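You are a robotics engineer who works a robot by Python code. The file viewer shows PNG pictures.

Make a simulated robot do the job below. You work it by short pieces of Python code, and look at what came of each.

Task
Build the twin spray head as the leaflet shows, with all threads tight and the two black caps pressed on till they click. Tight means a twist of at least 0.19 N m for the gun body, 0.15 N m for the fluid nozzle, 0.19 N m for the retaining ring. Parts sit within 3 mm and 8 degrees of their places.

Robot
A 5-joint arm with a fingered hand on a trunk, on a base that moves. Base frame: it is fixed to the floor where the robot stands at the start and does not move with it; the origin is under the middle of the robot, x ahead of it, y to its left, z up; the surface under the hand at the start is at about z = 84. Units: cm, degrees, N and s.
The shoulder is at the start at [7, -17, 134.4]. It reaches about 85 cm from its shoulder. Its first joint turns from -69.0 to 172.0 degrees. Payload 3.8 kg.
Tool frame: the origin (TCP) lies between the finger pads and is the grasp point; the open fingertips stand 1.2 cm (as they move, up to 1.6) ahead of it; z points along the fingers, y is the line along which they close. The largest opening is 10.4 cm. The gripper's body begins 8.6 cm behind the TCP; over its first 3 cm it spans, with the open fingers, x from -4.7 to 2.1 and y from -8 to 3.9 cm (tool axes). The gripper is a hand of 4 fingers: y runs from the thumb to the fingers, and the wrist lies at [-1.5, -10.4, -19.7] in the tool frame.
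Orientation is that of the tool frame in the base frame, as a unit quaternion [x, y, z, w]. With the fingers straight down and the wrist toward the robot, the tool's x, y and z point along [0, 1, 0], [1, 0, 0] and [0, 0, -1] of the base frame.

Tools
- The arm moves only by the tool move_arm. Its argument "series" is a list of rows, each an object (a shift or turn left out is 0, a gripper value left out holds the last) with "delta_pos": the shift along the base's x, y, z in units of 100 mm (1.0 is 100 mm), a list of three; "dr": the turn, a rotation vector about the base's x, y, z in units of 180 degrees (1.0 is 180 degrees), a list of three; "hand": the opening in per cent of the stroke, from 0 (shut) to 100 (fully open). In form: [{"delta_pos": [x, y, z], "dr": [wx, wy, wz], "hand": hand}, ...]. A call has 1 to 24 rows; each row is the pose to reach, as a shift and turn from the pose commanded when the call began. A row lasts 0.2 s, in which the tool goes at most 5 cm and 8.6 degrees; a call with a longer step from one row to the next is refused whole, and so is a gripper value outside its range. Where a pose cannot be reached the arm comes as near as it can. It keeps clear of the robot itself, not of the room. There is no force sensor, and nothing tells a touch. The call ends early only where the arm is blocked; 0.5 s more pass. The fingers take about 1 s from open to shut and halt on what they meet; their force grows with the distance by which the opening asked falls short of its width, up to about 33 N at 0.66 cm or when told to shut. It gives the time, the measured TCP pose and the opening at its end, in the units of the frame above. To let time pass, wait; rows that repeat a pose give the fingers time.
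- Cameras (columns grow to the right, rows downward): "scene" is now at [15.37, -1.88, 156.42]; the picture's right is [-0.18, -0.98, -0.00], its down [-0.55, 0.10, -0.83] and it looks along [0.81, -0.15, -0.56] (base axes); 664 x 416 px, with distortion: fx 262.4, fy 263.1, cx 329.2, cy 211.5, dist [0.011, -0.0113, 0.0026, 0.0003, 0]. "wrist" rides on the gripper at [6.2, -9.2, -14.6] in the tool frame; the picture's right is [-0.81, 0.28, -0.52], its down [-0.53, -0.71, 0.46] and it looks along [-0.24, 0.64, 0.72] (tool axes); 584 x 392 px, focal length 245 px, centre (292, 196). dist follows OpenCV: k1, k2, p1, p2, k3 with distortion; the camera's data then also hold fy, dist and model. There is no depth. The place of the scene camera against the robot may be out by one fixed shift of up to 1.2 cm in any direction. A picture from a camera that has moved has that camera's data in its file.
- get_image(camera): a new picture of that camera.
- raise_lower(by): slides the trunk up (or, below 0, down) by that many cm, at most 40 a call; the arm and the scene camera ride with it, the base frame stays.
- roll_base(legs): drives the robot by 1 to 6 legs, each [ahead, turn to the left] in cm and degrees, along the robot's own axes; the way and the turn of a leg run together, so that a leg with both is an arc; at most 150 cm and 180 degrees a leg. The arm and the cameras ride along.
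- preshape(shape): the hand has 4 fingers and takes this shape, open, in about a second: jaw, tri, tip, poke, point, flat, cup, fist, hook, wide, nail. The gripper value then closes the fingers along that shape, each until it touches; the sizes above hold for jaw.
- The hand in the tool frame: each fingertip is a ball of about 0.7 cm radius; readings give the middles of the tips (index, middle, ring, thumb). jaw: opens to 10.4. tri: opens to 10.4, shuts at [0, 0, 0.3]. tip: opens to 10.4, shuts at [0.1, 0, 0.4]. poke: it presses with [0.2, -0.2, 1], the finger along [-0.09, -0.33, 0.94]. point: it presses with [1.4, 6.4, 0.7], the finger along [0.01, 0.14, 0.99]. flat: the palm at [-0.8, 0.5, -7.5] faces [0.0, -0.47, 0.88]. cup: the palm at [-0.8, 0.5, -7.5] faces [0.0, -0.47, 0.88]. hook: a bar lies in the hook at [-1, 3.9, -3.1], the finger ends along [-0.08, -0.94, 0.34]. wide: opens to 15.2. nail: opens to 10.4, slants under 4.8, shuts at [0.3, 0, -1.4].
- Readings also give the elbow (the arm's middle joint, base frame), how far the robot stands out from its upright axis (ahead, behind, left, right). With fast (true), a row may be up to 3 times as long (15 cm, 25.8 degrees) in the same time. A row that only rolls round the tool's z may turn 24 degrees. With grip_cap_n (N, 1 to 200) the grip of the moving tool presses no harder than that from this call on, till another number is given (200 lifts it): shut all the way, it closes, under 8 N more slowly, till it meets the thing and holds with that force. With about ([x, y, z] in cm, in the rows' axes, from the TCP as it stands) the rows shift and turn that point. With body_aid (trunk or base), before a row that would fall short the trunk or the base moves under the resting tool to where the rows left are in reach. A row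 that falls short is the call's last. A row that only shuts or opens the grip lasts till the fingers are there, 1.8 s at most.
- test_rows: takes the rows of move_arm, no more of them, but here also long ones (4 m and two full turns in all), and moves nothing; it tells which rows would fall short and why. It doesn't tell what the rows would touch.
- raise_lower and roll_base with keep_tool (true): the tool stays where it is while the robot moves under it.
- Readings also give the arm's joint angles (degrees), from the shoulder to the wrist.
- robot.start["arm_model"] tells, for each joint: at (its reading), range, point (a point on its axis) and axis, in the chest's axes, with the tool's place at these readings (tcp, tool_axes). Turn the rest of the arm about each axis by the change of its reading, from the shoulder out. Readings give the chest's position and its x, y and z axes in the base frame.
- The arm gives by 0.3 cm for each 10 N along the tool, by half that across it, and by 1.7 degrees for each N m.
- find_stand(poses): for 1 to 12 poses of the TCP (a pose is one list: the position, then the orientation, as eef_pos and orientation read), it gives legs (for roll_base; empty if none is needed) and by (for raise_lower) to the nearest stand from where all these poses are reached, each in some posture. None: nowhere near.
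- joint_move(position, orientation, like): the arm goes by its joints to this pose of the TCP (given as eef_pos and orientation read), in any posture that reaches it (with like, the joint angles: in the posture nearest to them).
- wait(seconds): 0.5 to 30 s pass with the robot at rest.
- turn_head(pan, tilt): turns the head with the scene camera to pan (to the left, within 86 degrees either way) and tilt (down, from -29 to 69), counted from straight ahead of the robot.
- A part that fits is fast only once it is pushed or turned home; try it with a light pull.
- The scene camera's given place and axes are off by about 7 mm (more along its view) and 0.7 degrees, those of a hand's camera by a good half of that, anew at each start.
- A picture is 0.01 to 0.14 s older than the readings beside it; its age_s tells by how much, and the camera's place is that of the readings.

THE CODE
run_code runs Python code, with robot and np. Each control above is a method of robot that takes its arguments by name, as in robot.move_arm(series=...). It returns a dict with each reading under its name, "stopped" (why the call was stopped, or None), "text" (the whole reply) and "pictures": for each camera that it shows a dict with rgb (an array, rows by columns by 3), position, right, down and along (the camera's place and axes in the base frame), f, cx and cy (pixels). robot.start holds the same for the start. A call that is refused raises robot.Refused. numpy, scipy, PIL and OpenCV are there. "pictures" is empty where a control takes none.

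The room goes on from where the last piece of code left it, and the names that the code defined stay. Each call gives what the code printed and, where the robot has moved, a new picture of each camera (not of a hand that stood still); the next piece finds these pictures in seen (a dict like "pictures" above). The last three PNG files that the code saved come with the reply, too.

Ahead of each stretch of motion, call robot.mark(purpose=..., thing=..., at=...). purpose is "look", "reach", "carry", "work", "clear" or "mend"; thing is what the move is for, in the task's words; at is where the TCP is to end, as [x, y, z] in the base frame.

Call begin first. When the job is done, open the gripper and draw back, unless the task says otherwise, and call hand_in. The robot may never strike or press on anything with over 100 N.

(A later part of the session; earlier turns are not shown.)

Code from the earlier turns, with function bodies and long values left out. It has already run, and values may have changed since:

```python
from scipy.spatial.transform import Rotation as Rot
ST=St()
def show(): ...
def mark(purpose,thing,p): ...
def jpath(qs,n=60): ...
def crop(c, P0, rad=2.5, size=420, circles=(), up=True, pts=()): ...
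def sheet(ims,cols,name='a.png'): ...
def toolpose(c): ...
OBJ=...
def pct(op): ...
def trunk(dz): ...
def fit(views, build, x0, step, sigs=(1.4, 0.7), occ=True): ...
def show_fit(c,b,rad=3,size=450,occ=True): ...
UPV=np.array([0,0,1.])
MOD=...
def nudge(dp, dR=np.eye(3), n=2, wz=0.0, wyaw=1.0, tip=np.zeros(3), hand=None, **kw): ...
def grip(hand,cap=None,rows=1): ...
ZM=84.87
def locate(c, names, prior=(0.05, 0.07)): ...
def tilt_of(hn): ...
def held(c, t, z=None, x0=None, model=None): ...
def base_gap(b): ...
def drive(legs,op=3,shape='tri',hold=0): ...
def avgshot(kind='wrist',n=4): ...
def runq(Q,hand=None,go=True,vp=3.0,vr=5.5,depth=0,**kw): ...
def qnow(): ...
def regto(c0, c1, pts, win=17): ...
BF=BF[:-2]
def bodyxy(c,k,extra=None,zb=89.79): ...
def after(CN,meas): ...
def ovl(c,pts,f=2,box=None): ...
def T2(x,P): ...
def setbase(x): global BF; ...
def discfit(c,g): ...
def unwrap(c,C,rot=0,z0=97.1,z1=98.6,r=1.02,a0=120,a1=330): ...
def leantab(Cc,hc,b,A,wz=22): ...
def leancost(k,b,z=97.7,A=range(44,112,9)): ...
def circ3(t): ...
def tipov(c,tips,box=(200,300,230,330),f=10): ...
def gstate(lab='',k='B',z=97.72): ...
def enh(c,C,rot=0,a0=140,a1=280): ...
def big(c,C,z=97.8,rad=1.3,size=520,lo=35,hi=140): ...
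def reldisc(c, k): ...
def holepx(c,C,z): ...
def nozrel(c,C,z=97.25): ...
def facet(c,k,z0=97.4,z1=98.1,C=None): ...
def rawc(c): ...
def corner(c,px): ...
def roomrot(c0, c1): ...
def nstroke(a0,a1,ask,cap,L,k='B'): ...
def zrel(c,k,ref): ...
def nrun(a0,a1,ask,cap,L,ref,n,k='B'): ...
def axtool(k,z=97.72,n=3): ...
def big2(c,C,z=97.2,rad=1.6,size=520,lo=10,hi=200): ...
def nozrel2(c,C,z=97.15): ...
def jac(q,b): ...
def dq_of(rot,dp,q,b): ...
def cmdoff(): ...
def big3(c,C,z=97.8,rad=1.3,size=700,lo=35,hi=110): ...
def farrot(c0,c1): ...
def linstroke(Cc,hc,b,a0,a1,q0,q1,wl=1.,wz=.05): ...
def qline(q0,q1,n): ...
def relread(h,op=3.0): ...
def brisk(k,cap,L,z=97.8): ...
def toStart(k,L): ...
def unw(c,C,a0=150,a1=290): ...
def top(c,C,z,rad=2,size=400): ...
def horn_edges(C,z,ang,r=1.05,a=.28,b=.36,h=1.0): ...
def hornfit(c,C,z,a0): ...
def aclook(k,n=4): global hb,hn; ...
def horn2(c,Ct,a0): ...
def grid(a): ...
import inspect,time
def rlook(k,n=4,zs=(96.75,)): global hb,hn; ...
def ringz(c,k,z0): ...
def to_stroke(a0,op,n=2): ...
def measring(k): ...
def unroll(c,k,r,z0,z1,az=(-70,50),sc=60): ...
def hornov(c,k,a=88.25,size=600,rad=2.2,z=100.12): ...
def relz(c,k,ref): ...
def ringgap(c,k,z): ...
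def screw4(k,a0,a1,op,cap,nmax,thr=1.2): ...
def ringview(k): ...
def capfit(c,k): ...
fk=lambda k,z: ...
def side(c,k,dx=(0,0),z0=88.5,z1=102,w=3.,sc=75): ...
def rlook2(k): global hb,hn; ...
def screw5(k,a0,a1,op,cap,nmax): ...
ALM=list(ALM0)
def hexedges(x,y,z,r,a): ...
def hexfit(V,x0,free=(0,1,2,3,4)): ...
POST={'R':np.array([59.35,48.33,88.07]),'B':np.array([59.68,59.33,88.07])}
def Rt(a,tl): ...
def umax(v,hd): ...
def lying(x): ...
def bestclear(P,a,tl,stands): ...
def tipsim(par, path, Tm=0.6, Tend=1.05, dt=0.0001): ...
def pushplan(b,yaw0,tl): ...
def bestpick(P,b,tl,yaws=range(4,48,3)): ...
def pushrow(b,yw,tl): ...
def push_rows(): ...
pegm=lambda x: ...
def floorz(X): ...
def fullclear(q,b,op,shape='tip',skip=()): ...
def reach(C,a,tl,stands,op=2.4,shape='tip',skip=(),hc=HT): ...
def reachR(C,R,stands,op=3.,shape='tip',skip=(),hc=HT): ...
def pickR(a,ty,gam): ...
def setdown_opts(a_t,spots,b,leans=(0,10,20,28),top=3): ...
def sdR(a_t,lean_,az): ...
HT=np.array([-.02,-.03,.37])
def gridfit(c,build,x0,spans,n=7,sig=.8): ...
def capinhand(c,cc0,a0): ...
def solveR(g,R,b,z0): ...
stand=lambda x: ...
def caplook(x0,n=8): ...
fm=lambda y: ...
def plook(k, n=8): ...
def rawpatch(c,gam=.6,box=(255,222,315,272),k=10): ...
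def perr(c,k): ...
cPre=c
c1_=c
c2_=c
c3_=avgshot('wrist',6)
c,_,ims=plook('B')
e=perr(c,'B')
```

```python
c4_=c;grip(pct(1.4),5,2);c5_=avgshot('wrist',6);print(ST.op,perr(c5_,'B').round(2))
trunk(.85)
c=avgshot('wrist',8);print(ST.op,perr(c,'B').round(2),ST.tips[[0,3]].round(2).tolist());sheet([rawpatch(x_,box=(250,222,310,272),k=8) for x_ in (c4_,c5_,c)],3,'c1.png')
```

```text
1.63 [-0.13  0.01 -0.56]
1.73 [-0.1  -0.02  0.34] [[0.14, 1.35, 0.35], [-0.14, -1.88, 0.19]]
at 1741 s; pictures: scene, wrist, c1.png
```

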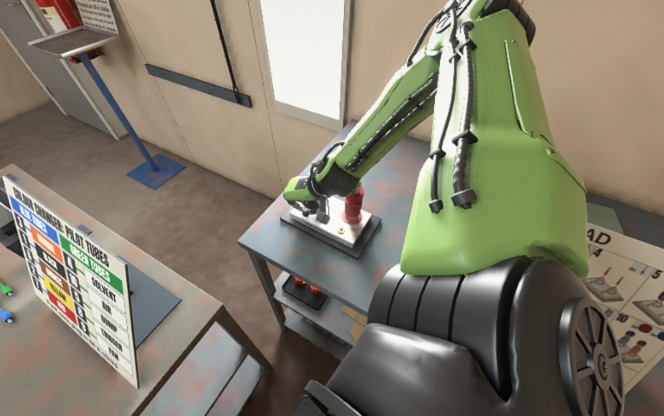

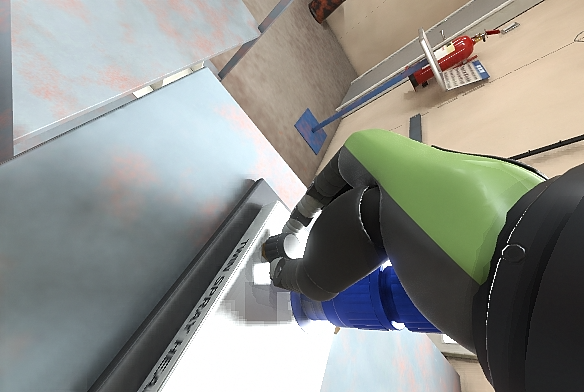

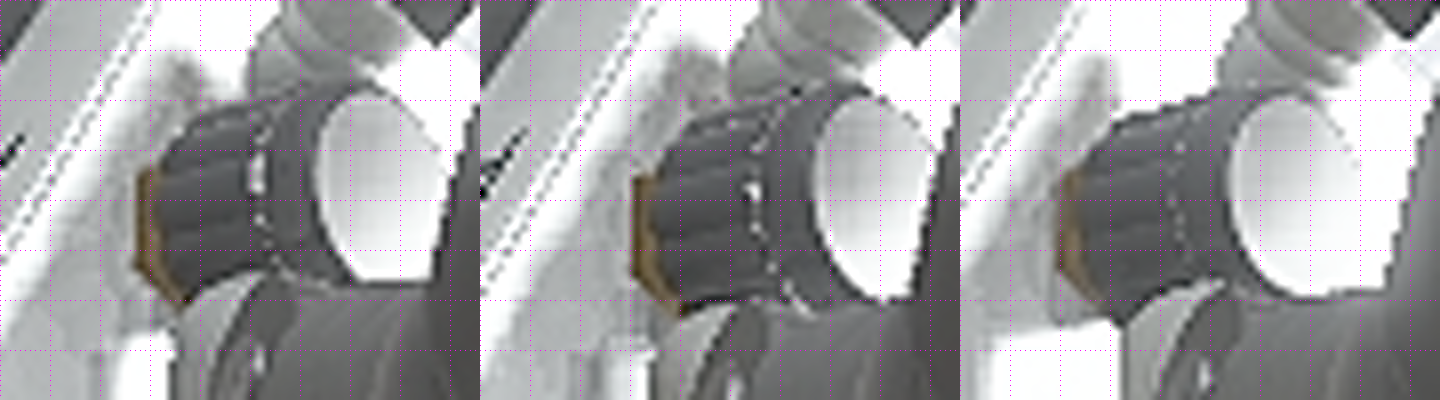

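```python
grip(pct(2.8),None,1);trunk(1.55);c6_=avgshot('wrist',8);locate(c6_,['discB'])
p,R=toolpose(c6_);print('tips over cap top',(p+R@[.08,0,.38]-POST['B']-[0,0,1.85]).round(2))
def capz(c,k):
    x,s=fit([c],lambda x:(*MOD['cap'],POST[k]+[x[0],x[1],0],UPV),[0,0],.04,sigs=(.8,));return x.round(2),round(s,2)
grip(0,20,2);print(ST.tips[[0,3]].round(2).tolist());z0=ST.p[2];b_0=ST.b[3];c7_=avgshot('wrist',6)
gapz=(p+R@[.08,0,.38])[2]-.62-POST['B'][2]-1.85;print('gap',gapz)
trunk(-gapz-1.0);c8_=avgshot('wrist',8);print('tool went',ST.p[2]-z0,'trunk',ST.b[3]-b_0,ST.tips[[0,3]].round(2).tolist())
sheet([rawpatch(x_,box=(235,217,305,277),k=7) for x_ in (c6_,c7_,c8_)],3,'c1.png')
```

```text
tips over cap top [-0.04 -0.15  0.83]
[[0.23, 0.56, 0.45], [0.02, -0.48, 0.3]]
gap 0.21054153030112266
tool went -0.39000000000000057 trunk -1.3100000000000023 [[0.32, 0.23, 0.28], [-0.81, -0.77, 0.19]]
at 1746 s; pictures: scene, wrist, c1.png
```

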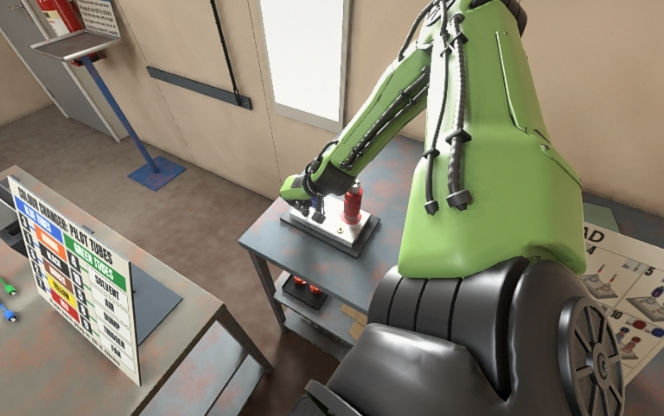

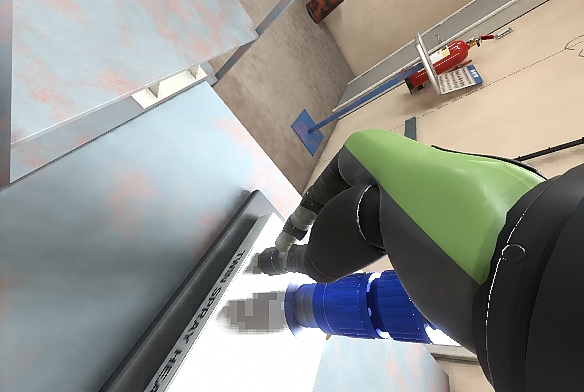

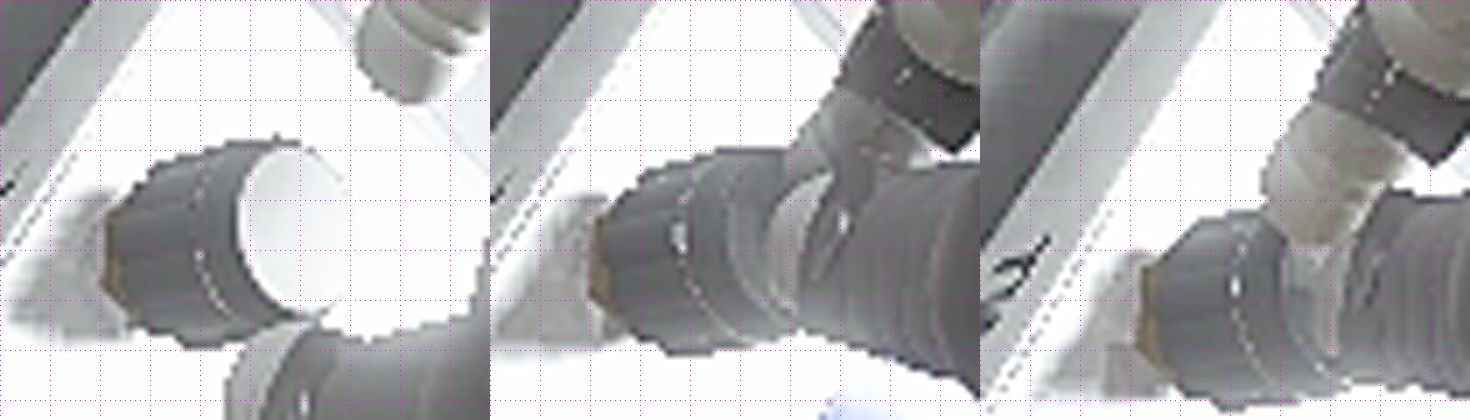

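```python
mark('clear','black cap',ST.p+[0,0,148.2-ST.b[3]])
trunk(148.2-ST.b[3])
c=avgshot('wrist',8);r=locate(c,ALM);print(r[0],r[1].round(2),bodyxy(c,'R'),bodyxy(c,'B'),capz(c,'B'))
OBJ['capOnB']=('cap',POST['B'][0],POST['B'][1],88.07)
sheet([show_fit(c,(*MOD['cap'],POST['B'],UPV),2.5,500),rawpatch(c6_,box=(235,222,285,272)),crop(c,np.r_[62.5,54,92],14,500)],3)
S4=[(round(umax(0,hd)-.3,1),v,hd) for v in range(22,-14,-2) for hd in (36,40,44,48,52,56,60,66)];S4=[b for b in S4 if base_gap((*b,148))>.4]
C=np.r_[OBJ['capB'][1:3],ZM+1.05];t0=time.time()
for tl in ((0,-16),(-4,-16),(-6,-14),(-8,-14),(-10,-14),(-12,-14),(-8,-20),(-4,-24),(0,-30)):
    o=[(r[0][0],a,r[0][1:]) for a in range(14,60,3) for r in [reachR(C,Rt(a,tl),S4,op=3.,skip=['capB'])] if r]
    if o: print(tl,max(o,key=lambda x:x[0]))
print(time.time()-t0)
```

```text
['discR', 'discB'] [-0.03  0.08 -0.01  0.08  0.05  0.03] (array([0.1 , 0.03]), np.float64(0.48)) (array([ 0.08, -0.01]), np.float64(0.95)) (array([0.07, 0.05]), np.float64(1.53))
(0, -16) (-2.1, 38, ((17.4, 10.0, 44.0), 109.1, [-64, 124, 40, 30, 120], [-2.1, 1.7, 44.3, 3.2]))
(-4, -16) (0.1, 32, ((17.4, 10.0, 44.0), 111.6, [-64, 122, 48, 18, 124], [0.1, 1.9, 45.2, 3.4]))
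(-6, -14) (0.7, 29, ((17.4, 8.0, 44.0), 112.0, [-64, 124, 50, 14, 129], [0.7, 1.8, 46.9, 3.6]))
(-8, -14) (1.5, 26, ((17.4, 8.0, 44.0), 113.0, [-64, 123, 53, 9, 131], [1.5, 1.7, 47.2, 3.7]))
(-10, -14) (1.7, 23, ((17.4, 10.0, 44.0), 113.5, [-63, 121, 55, 5, 131], [1.7, 1.6, 46.1, 3.7]))
(-12, -14) (2.3, 23, ((17.4, 6.0, 44.0), 113.7, [-64, 125, 59, -1, 134], [2.3, 1.5, 48.3, 3.7]))
(-8, -20) (2.1, 32, ((17.4, 6.0, 44.0), 113.2, [-64, 125, 57, 4, 125], [2.1, 1.7, 48.6, 3.3]))
(-4, -24) (1.8, 38, ((17.4, 8.0, 44.0), 113.2, [-64, 124, 54, 8, 117], [1.8, 1.8, 47.0, 2.9]))
(0, -30) (1.8, 47, ((17.4, 8.0, 44.0), 113.0, [-64, 124, 55, 8, 106], [1.8, 1.5, 47.0, 2.1]))
30.90070605278015
at 1750 s; pictures: scene, wrist, a.png
```

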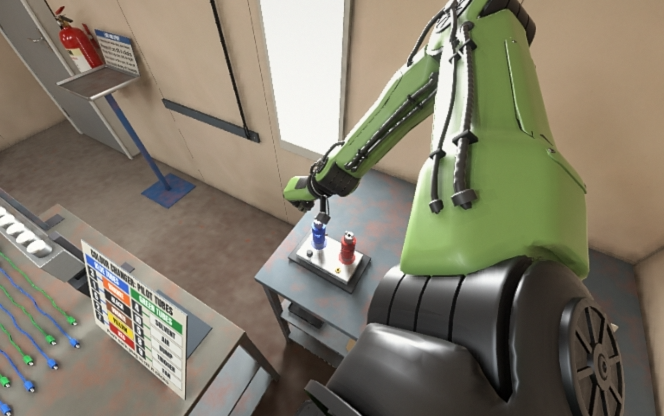

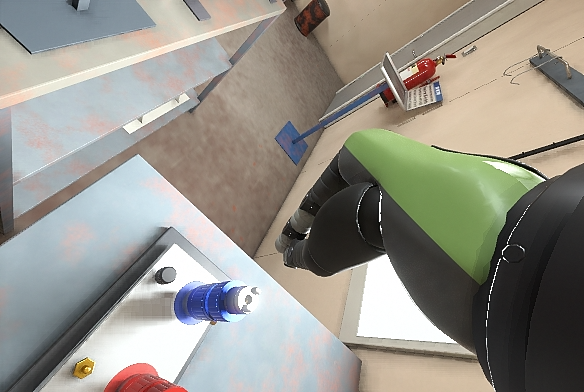

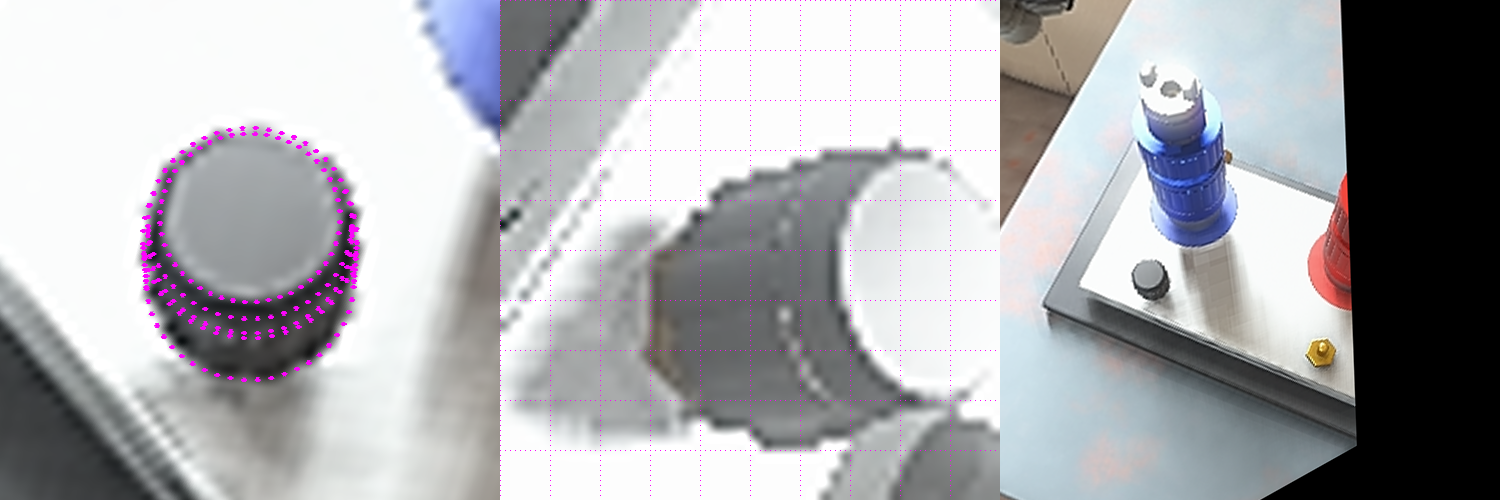

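```python
bP=(17.4,7.5,44.);tilt=(-3,-26);op=3.1
o=[(r[0][0],a,r[0][1:]) for a in range(34,52,2) for r in [reachR(C,Rt(a,tilt),[bP],op=3.,skip=['capB'])] if r];print(o);_,yaw,r=max(o,key=lambda x:x[0])
R1=Rt(yaw,tilt);g=C-R1@HT;zt,qg=solveR(g,R1,bP,r[1]);Q=jpath([qnow(),qg]);fc=np.array([fullclear(q,ST.b,3.1) for q in Q]).min(0);print(fc.round(1));assert fc.min()>3
h0=np.radians(ST.b[2]);A_=np.array([[-np.cos(h0),np.cos(np.radians(44))],[-np.sin(h0),np.sin(np.radians(44))]]);d_,f_=np.linalg.solve(A_,np.array(bP[:2])-ST.b[:2]);print(d_,f_)
mark('reach','black cap',g)
assert runq(Q,hand=pct(op))
drive([[-d_,0],[0,44-ST.b[2]]],op,'tip')
f_=(17.4-ST.b[0])/np.cos(np.radians(ST.b[2]));drive([[f_,44-ST.b[2]]],op,'tip');print(base_gap(ST.b))
b0=tuple(ST.b[:3].round(2))
for tl in ((-3,-26),(-5,-26),(-3,-30)): print(tl,[(r[0][0],a,r[0][2],r[0][3][0]) for a in range(34,52,2) for r in [reachR(C,Rt(a,tl),[b0],op=3.,skip=['capB'])] if r])
```

```text
[(1.6, 42, ((17.4, 7.5, 44.0), 112.5, [-63, 124, 55, 9, 112], [1.6, 1.7, 47.4, 2.6])), (1.0, 44, ((17.4, 7.5, 44.0), 111.5, [-61, 123, 55, 10, 109], [1.0, 1.7, 47.5, 2.5])), (0.4, 46, ((17.4, 7.5, 44.0), 110.5, [-59, 123, 55, 13, 106], [0.4, 1.7, 47.6, 2.4])), (-0.3, 48, ((17.4, 7.5, 44.0), 109.5, [-57, 122, 55, 15, 104], [-0.3, 1.7, 47.6, 2.3])), (-1.0, 50, ((17.4, 7.5, 44.0), 108.5, [-56, 122, 54, 17, 101], [-1.0, 1.7, 47.5, 2.2]))]
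[22.5 23.8 20.2  8.9]
22.597188217617408 10.880489786623803
drive: arm 19.5 base 1.4 hand 27.2 [  9.54  -0.07  44.   147.96]
   landed [  9.64  -0.22  43.05 148.16] None
drive: arm 19.7 base 0.9 hand 34.1 [ 17.34   7.09  44.   148.16]
   landed [ 17.61   7.13  43.88 148.07] None
0.6814787400273659
(-3, -26) [(1.8, 42, 112.8, -63), (1.3, 44, 111.8, -61), (0.7, 46, 110.8, -59), (0.1, 48, 109.8, -57), (-0.5, 50, 108.8, -56)]
(-5, -26) [(2.0, 40, 112.8, -62), (1.4, 42, 111.8, -60), (0.9, 44, 110.7, -58), (0.2, 46, 109.8, -56), (-0.5, 48, 108.8, -54), (-1.2, 50, 107.8, -53)]
(-3, -30) [(2.3, 44, 113.2, -63), (1.7, 46, 112.1, -60), (1.2, 48, 111.1, -58), (0.6, 50, 110.2, -56)]
at 1759 s; pictures: scene, wrist
```

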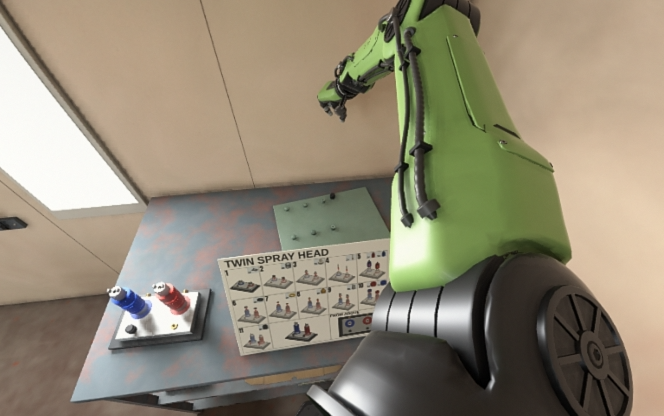

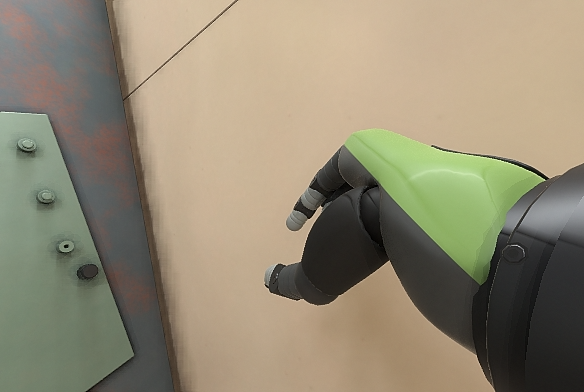

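```python
print(fullclear(qnow(),(*ST.b[:3],112.6),3.1,skip=['capB']).round(1))
trunk(C[2]+3.-(ST.p+ST.R@HT)[2])
c=avgshot('wrist',8);p,R=toolpose(c);x,sc=gridfit(c,stand,C[:2],[.6,.6],9);C=np.r_[x,ZM+1.0];e=p+R@HT-C;print(x.round(2),round(sc,2),'err',e.round(2),ST.tips[[0,3]].round(2).tolist());sheet([show_fit(c,stand(x),3,500)],1)
```

```text
[ 1.7  1.6 47.9  2.8]
[104.65  -2.87] 1.13 err [ 0.01 -0.65  3.16] [[0.02, 2.29, 0.45], [0.01, -2.35, 0.25]]
at 1763 s; pictures: scene, wrist, a.png
```

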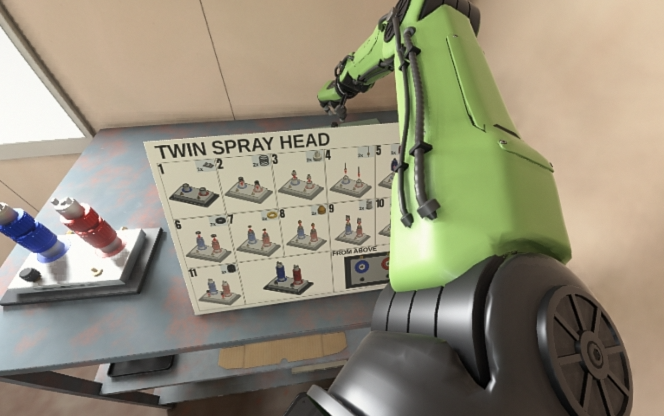

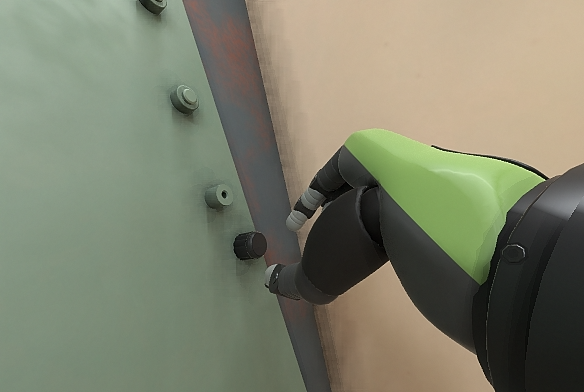

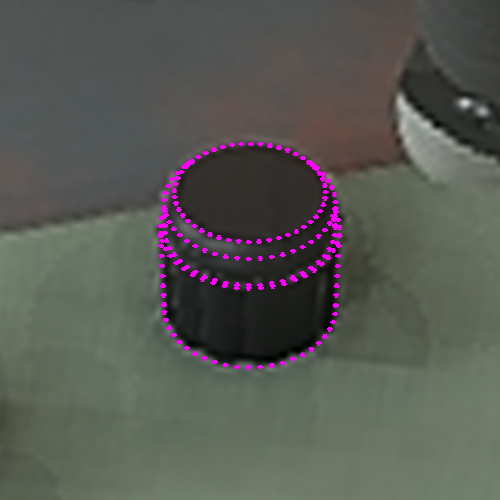

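```python
HT=np.array([.03,-.03,.37]);e=p+R@HT-C
d,_=nudge(np.r_[-e[:2]*.9,0],n=1,tip=HT,wz=.1,wyaw=.3);print(d.round(2),ST.q,fullclear(qnow(),ST.b-[0,0,0,e[2]+d[2]],3.1,skip=['capB']).round(1));assert fullclear(qnow(),ST.b-[0,0,0,e[2]+d[2]],3.1,skip=['capB'])[0]>.8
trunk(-e[2]-d[2])
c,x,e,R=caplook(x);ims=[show_fit(c,stand(x),2.5,500)];et=R.T@np.r_[e[:2],0]
if abs(et[0])<.11 and abs(et[1])<.22 and abs(e[2])<.2:
    grip(pct(1.4),5,3);cG,x,e,R=caplook(x);ims+=[show_fit(cG,stand(x),2.5,500)];print(ST.op,ST.tips[[0,3]].round(2).tolist())
sheet(ims,2)
```

```text
[ 0.02  0.56 -0.03] [-62.6 124.6  55.8   8.4 112.2] [ 1.5  1.3 47.7  2.5]
[104.47  -2.74] 0.94 err [ 0.05  0.02 -0.03] in tool [-0.01  0.05  0.01]
[104.69  -2.68] 1.05 err [-0.16 -0.04 -0.04] in tool [ 0.07 -0.15 -0.04]
1.74 [[-0.1, 1.64, 0.49], [-0.06, -1.56, 0.26]]
at 1766 s; pictures: scene, wrist, a.png
```

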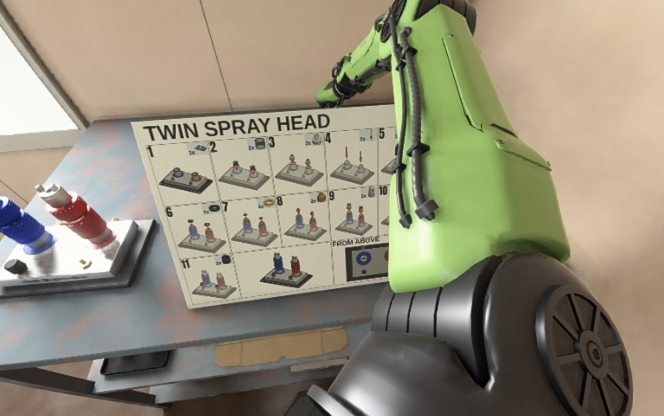

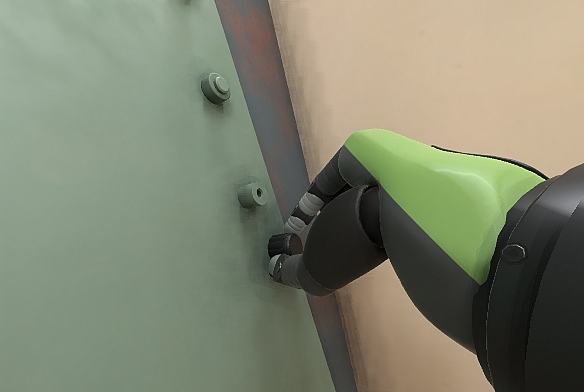

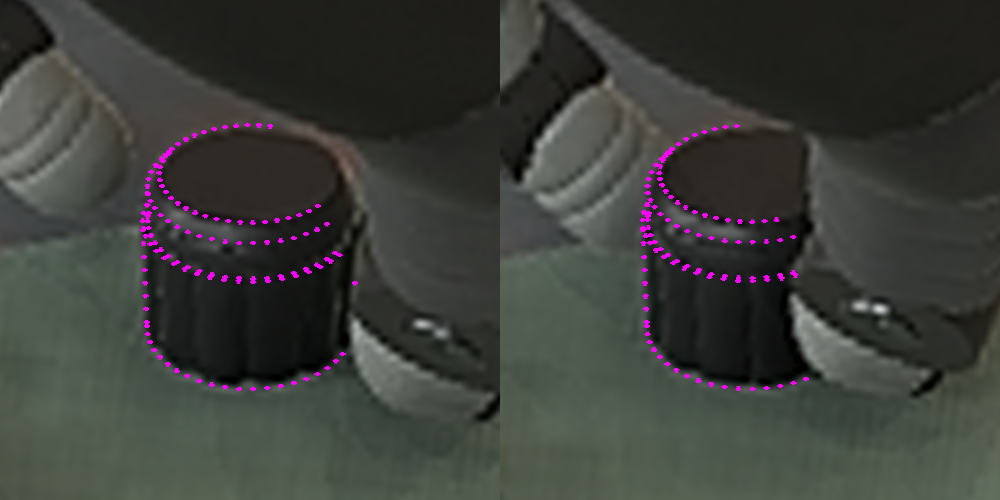

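```python
hb,hn,x,sc=held(cG,'cap',x0=x);print(hb.round(2),hn.round(2),round(sc,2),tilt_of(hn).round(1),'axis at tips',(hb+hn*(hb[2]-.37)/-hn[2]).round(2))
mark('carry','black cap',POST['R']+[0,0,1.3])
trunk(2.0);c=avgshot('wrist',8);print(ST.op,ST.tips[[0,3]].round(2).tolist());assert ST.op>1.55
OBJ.pop('capB');trunk(148.2-ST.b[3]);c2=avgshot('wrist',8);print(ST.op);sheet([rawpatch(x_,k=8) for x_ in (cG,c,c2)],3)
tl=tilt_of(hn)
for b in [(13.25,3,hd) for hd in (80,86,92,98)]+[(13.25,8,84)]:
    print(b,[(a,r[0][0],r[0][2],r[0][3]) for a in (80,92,104) for r in [reachR(POST['R'],Rt(a,tl),[b],op=3.,hc=hb)] if r])
```

```text
[0.37 0.06 1.25] [-0.43  0.05 -0.9 ] 1.05 [ -3.1 -25.7] axis at tips [-0.05  0.12  0.37]
1.73 [[-0.1, 1.64, 0.49], [-0.06, -1.56, 0.26]]
1.73
(13.25, 3, 80) [(80, 3.7, 133.3, [5, 24, 100, -65, -2]), (92, 3.7, 122.9, [-59, 142, 113, -42, 118]), (104, 2.8, 117.6, [-46, 130, 116, -29, 96])]
(13.25, 3, 86) [(80, 3.7, 136.9, [-2, 31, 96, -58, 9]), (92, 3.7, 124.6, [-58, 128, 114, -44, 109]), (104, 2.8, 122.0, [-47, 115, 115, -32, 85])]
(13.25, 3, 92) [(80, 3.7, 138.7, [-9, 38, 95, -54, 21]), (92, 3.7, 126.5, [-55, 112, 114, -45, 97]), (104, 2.7, 126.5, [-46, 98, 112, -33, 73])]
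(13.25, 3, 98) [(80, 3.7, 139.1, [-18, 46, 96, -52, 35]), (92, 3.7, 129.7, [-50, 93, 111, -45, 81]), (104, 2.6, 132.4, [-42, 79, 105, -31, 57])]
(13.25, 8, 84) [(92, 3.7, 123.9, [-53, 118, 122, -48, 96]), (104, 2.5, 123.8, [-45, 104, 120, -35, 73])]
at 1771 s; pictures: scene, wrist, a.png
```

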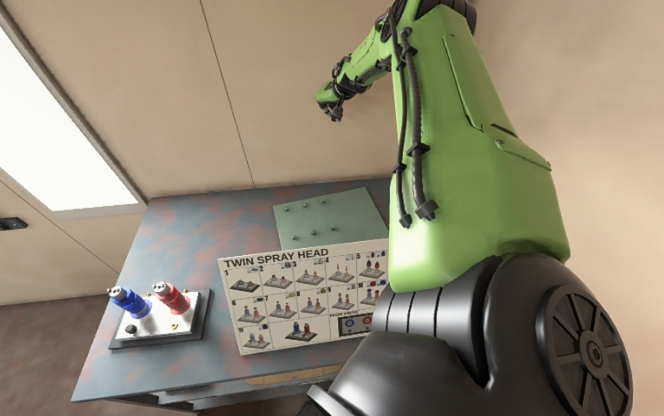

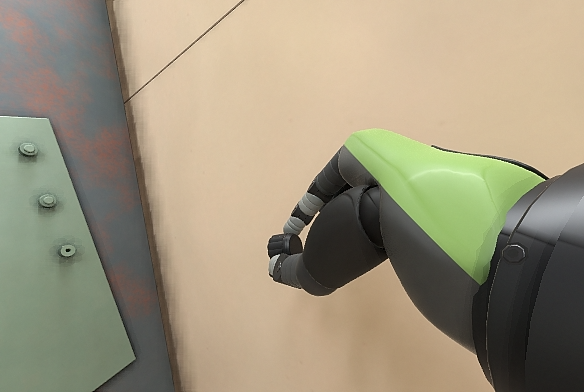

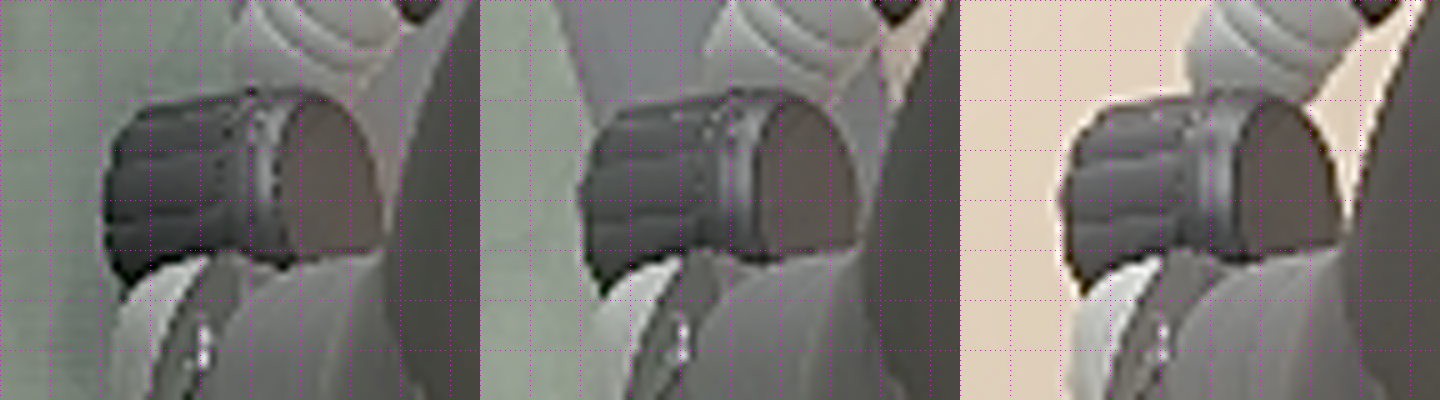

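```python
cam_t=np.array([6.2,-9.2,-14.6]);ray=(cam_t-hb)/np.linalg.norm(cam_t-hb);hb=hb+ray*.08;print(hb.round(2))
drive([[-(ST.b[0]-13.2)/np.cos(np.radians(ST.b[2])),0],[0,93-ST.b[2]]],2.2,'tip',hold=1.7);assert ST.op>1.55
b0=tuple(ST.b[:3]);Rp=Rt(95,tl);r=[x for x in reachR(POST['R'],Rp,[b0],op=3.,hc=hb) if x[3][0]<-30];print(r)
g=POST['R']-Rp@hb;zt,qg=solveR(g,Rp,b0,r[0][2]);Q=jpath([qnow(),qg]);fc=np.array([fullclear(q,ST.b,2.2) for q in Q]).min(0);print(fc.round(1));assert fc.min()>2 and r[0][0]>1.5
assert runq(Q);trunk(g[2]+3.0-ST.p[2]);show()
c,e,ims=plook('R');print('err',perr(c,'R').round(2));sheet(ims,2);sheet([rawpatch(x_,k=8) for x_ in (c2,c)],2,'c1.png')
```

```text
[0.39 0.03 1.18]
drive: arm 21.5 base 0.8 hand 20.5 [ 13.2    3.1   93.   148.05]
   landed [ 13.07   2.9   92.71 148.24] None
[(3.6, (13.065191042113534, 2.8955971807342644, 92.70782787401998), 126.5, [-52, 106, 113, -42, 89], [4.6, 2.1, 10.4, 2.3])]
[13.3 24.  19.9  8.9]
t 1780.4 p [59.15 48.22 92.22] yaw 95.0 z-axis [24.52  5.02] q [-51.9 106.3 112.9 -42.   88.8] b [ 13.13   2.89  92.7  129.56] op 1.83 stop None
['discR'] [ 0.05 -0.01  0.08] body [0.16 0.1 ] | was [ 0.39  0.03 -0.48  0.06] free [ 0.28  0.05 -0.42 -0.  ] 0.87 fixed [0.32 0.06] 0.80 | err [0.08 0.02 3.13] tilt [-0.   0.1] op 1.83
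err [ 0.01 -0.02  3.09]
at 1780 s; pictures: scene, wrist, a.png, c1.png
```

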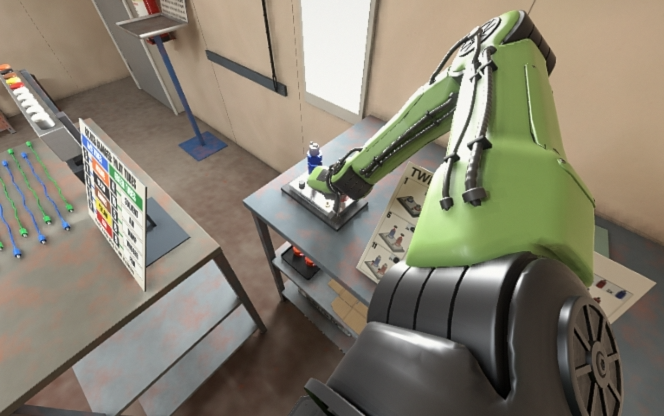

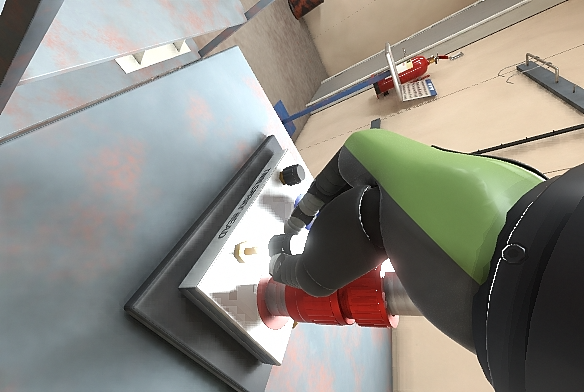

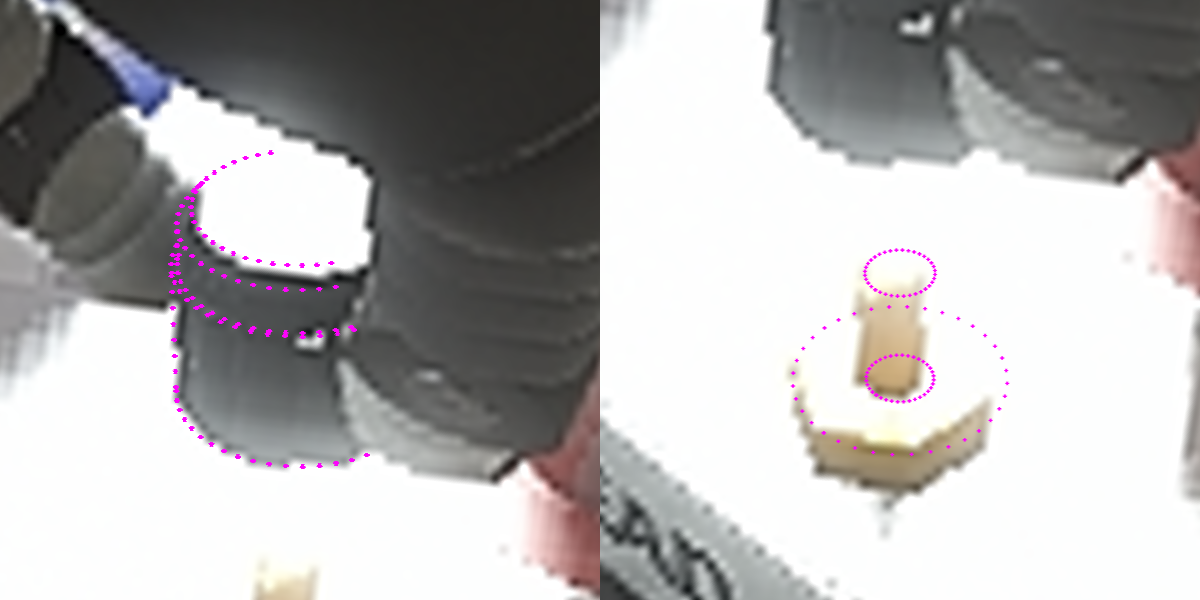

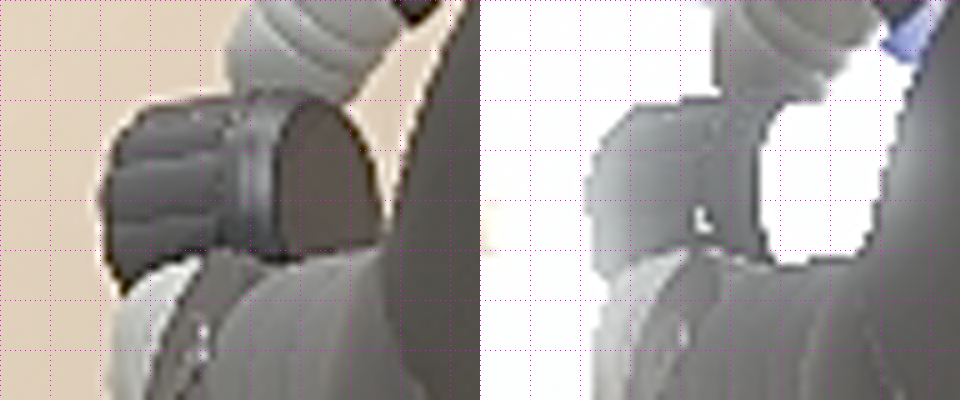

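```python
cP0=c;e=perr(c,'R');d,_=nudge(np.array([-.025,.065,0]),n=1,tip=hb,wz=.5,wyaw=.1);trunk(1.62-e[2]-d[2])
c,_,ims=plook('R');print('err',perr(c,'R').round(2))
PTS=np.array([POST['R']-[.6,.5,.3],POST['B']+[0,0,.6],BF[6],BF[7],BF[2],BF[4],BF[8]])
cc=dict(c);cc={k:v for k,v in c.items()};r=regto(cP0,cc,PTS);print(r[0].round(2),r[1],round(r[2],2),'err by flow',perr(cc,'R').round(2))
sheet([ims[0],crop(cc,POST['R']+[0,0,.9],2.5,600,[(POST['R'],.92),(POST['R'],.29),(POST['R']+[0,0,1.2],.29)])],2)
```

```text
['discR'] [0.03 0.12 0.09] body [0.19 0.05] | was [ 0.39  0.03 -0.48  0.06] free [ 0.21  0.06 -0.45  0.06] 0.79 fixed [0.25 0.05] 0.78 | err [0.28 0.08 1.65] tilt [0.  0.3] op 1.91
err [0.15 0.04 1.59]
[-0.1   0.13  0.22  0.05 -0.06  0.04] 6 0.43 err by flow [0.02 0.02 1.72]
at 1782 s; pictures: scene, wrist, a.png
```

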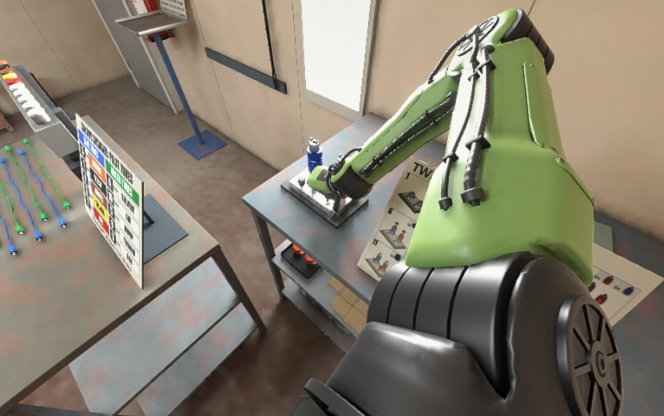

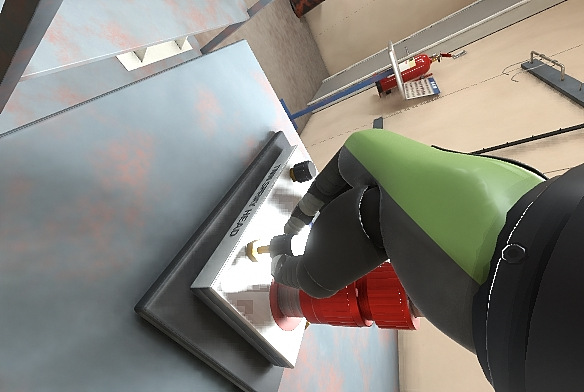

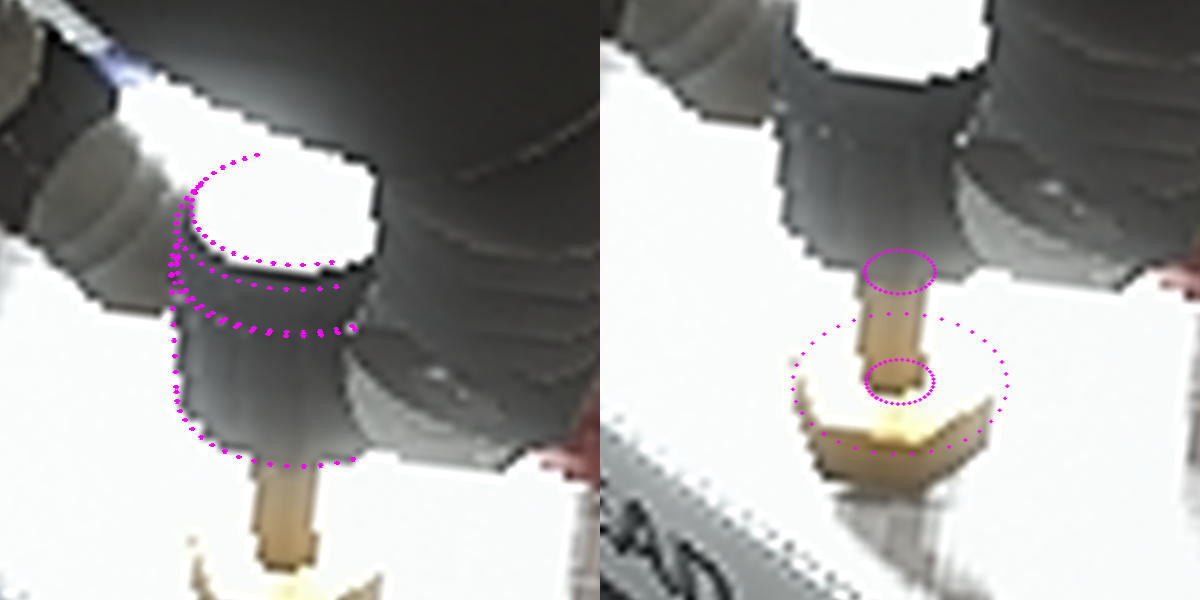

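```python
cPre=c;trunk(-.9)
c,_,ims=plook('R');print('err',perr(c,'R').round(2),ST.tips[[0,3]].round(2).tolist());sheet(ims,2);sheet([rawpatch(x_,box=(245,222,305,272),k=8) for x_ in (c2,cPre,c)],3,'c1.png')
```

```text
['discR'] [ 0.04 -0.02  0.08] body [0.17 0.09] | was [ 0.39  0.03 -0.48  0.06] free [ 0.58 -0.09 -0.55  0.01] 0.65 fixed [ 0.48 -0.3 ] 0.66 | err [ 0.08 -0.21  0.65] tilt [-0.1  0.1] op 1.93
err [0.13 0.12 0.7 ] [[0.14, 1.33, 0.33], [-0.15, -1.42, 0.17]]
at 1782 s; pictures: scene, wrist, a.png, c1.png
```

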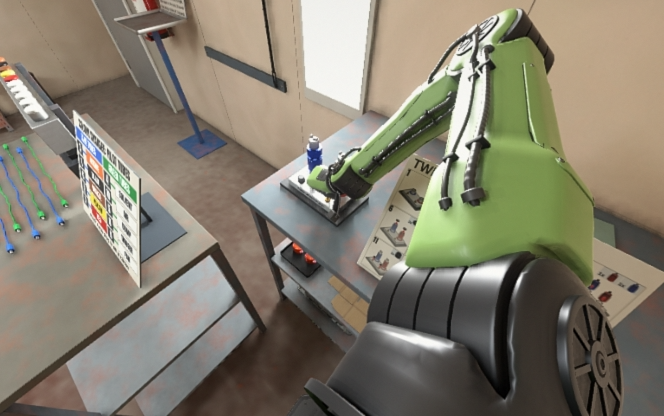

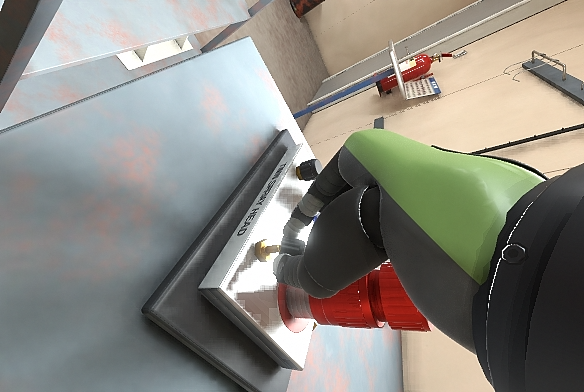

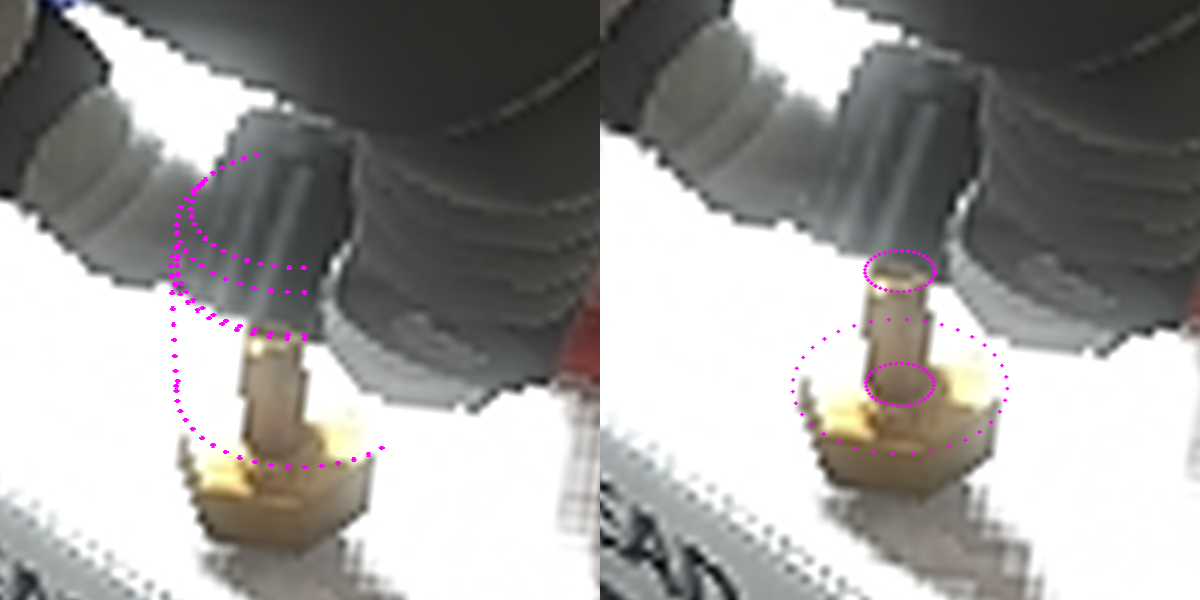

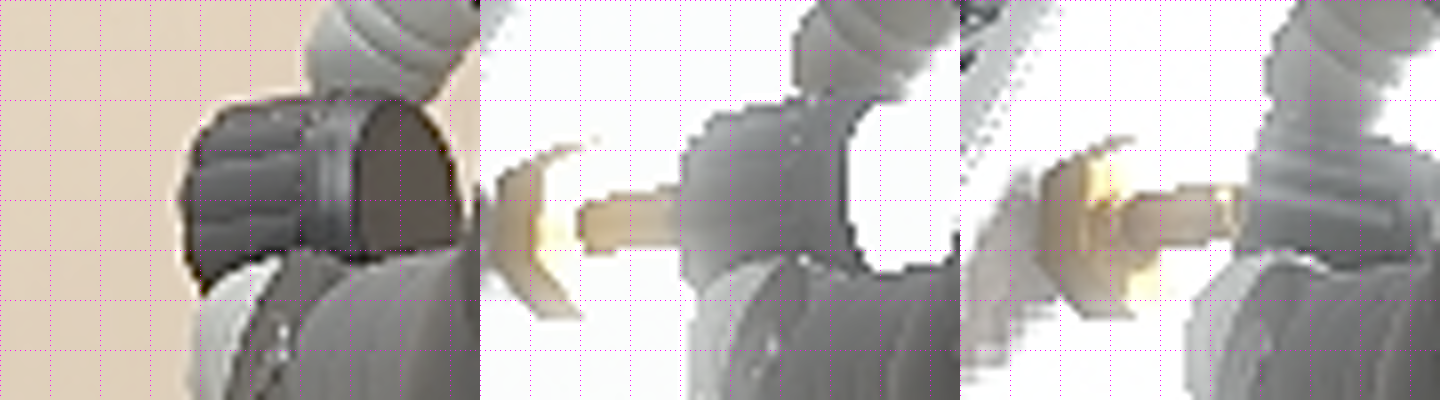

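```python
c=avgshot('wrist',24);r=locate(c,['discR']);cM=c;p,R=toolpose(c);print(r[1].round(2),ST.op,ST.tips[[0,3]].round(2).tolist())
def enh(im,lo=40,hi=170): return (np.clip((im.astype(float)-lo)/(hi-lo),0,1)*255).astype(np.uint8)
sheet([enh(crop(c,POST['R']+[0,0,2.],2.6,700)),enh(crop(cPre,POST['R']+[0,0,2.9],2.6,700))],2)
s=avgshot('scene',12);sheet([crop(s,POST['R']+[0,0,3],8,600)],1,'c1.png')
print('pin top in tool',(R.T@(POST['R']+[0,0,1.28]-p)).round(2))
```

```text
[ 0.04 -0.02  0.08 -0.   -0.05 -0.02] 1.93 [[0.14, 1.33, 0.33], [-0.15, -1.42, 0.17]]
pin top in tool [ 0.27 -0.06  0.6 ]
at 1782 s; pictures: a.png, c1.png
```

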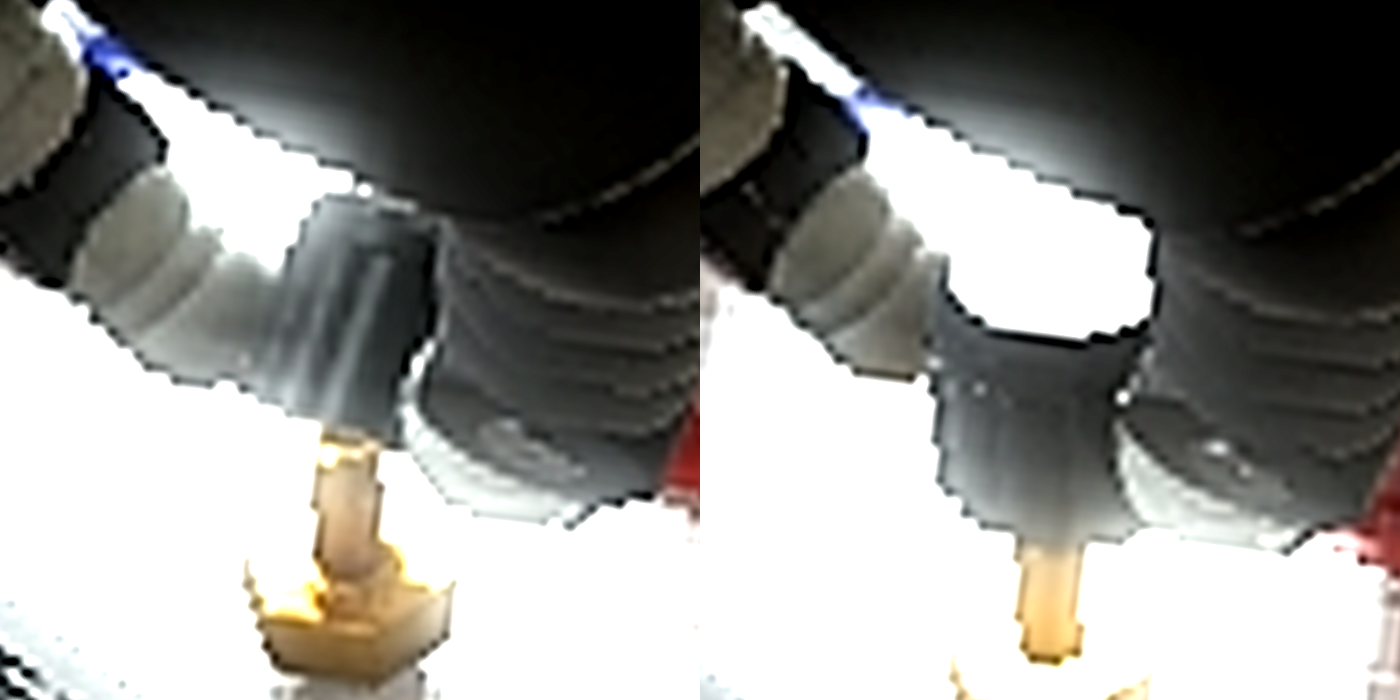

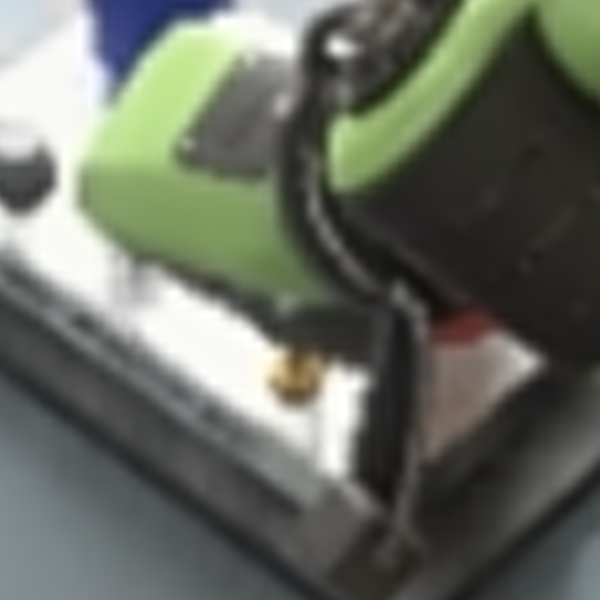

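```python
def capb(c):
    p,R=toolpose(c)
    def f(x):
        n=Rot.from_rotvec([0,np.radians(x[2]),0]).apply(hn);return (*MOD['cap'],p+R@np.array([x[0],.05,x[1]]),R@n)
    return f
f=capb(cM);print([(R@Rot.from_rotvec([0,np.radians(a),0]).apply(hn)).round(2) for a in (-38,38)])
x,sc=gridfit(cM,f,[.25,.5,38],[.25,.25,8],7);n=Rot.from_rotvec([0,np.radians(x[2]),0]).apply(hn);dv=np.array([0,.05,.35])-[x[0],.05,x[1]]
print(x.round(2),round(sc,2),'pinch above bottom %.2f, off axis %.2f'%(dv@n,dv@np.cross([0,1,0],n)))
sheet([enh(show_fit(cM,f(x),2.6,600),20,220),enh(show_fit(cM,f([.2,.55,38]),2.6,600),20,220)],2)
```

```text
[array([-0.61, -0.05,  0.79]), array([0.61, 0.07, 0.79])]
[ 0.32  0.87 44.26] 1.24 pinch above bottom 0.47, off axis -0.38
at 1782 s; pictures: a.png
```

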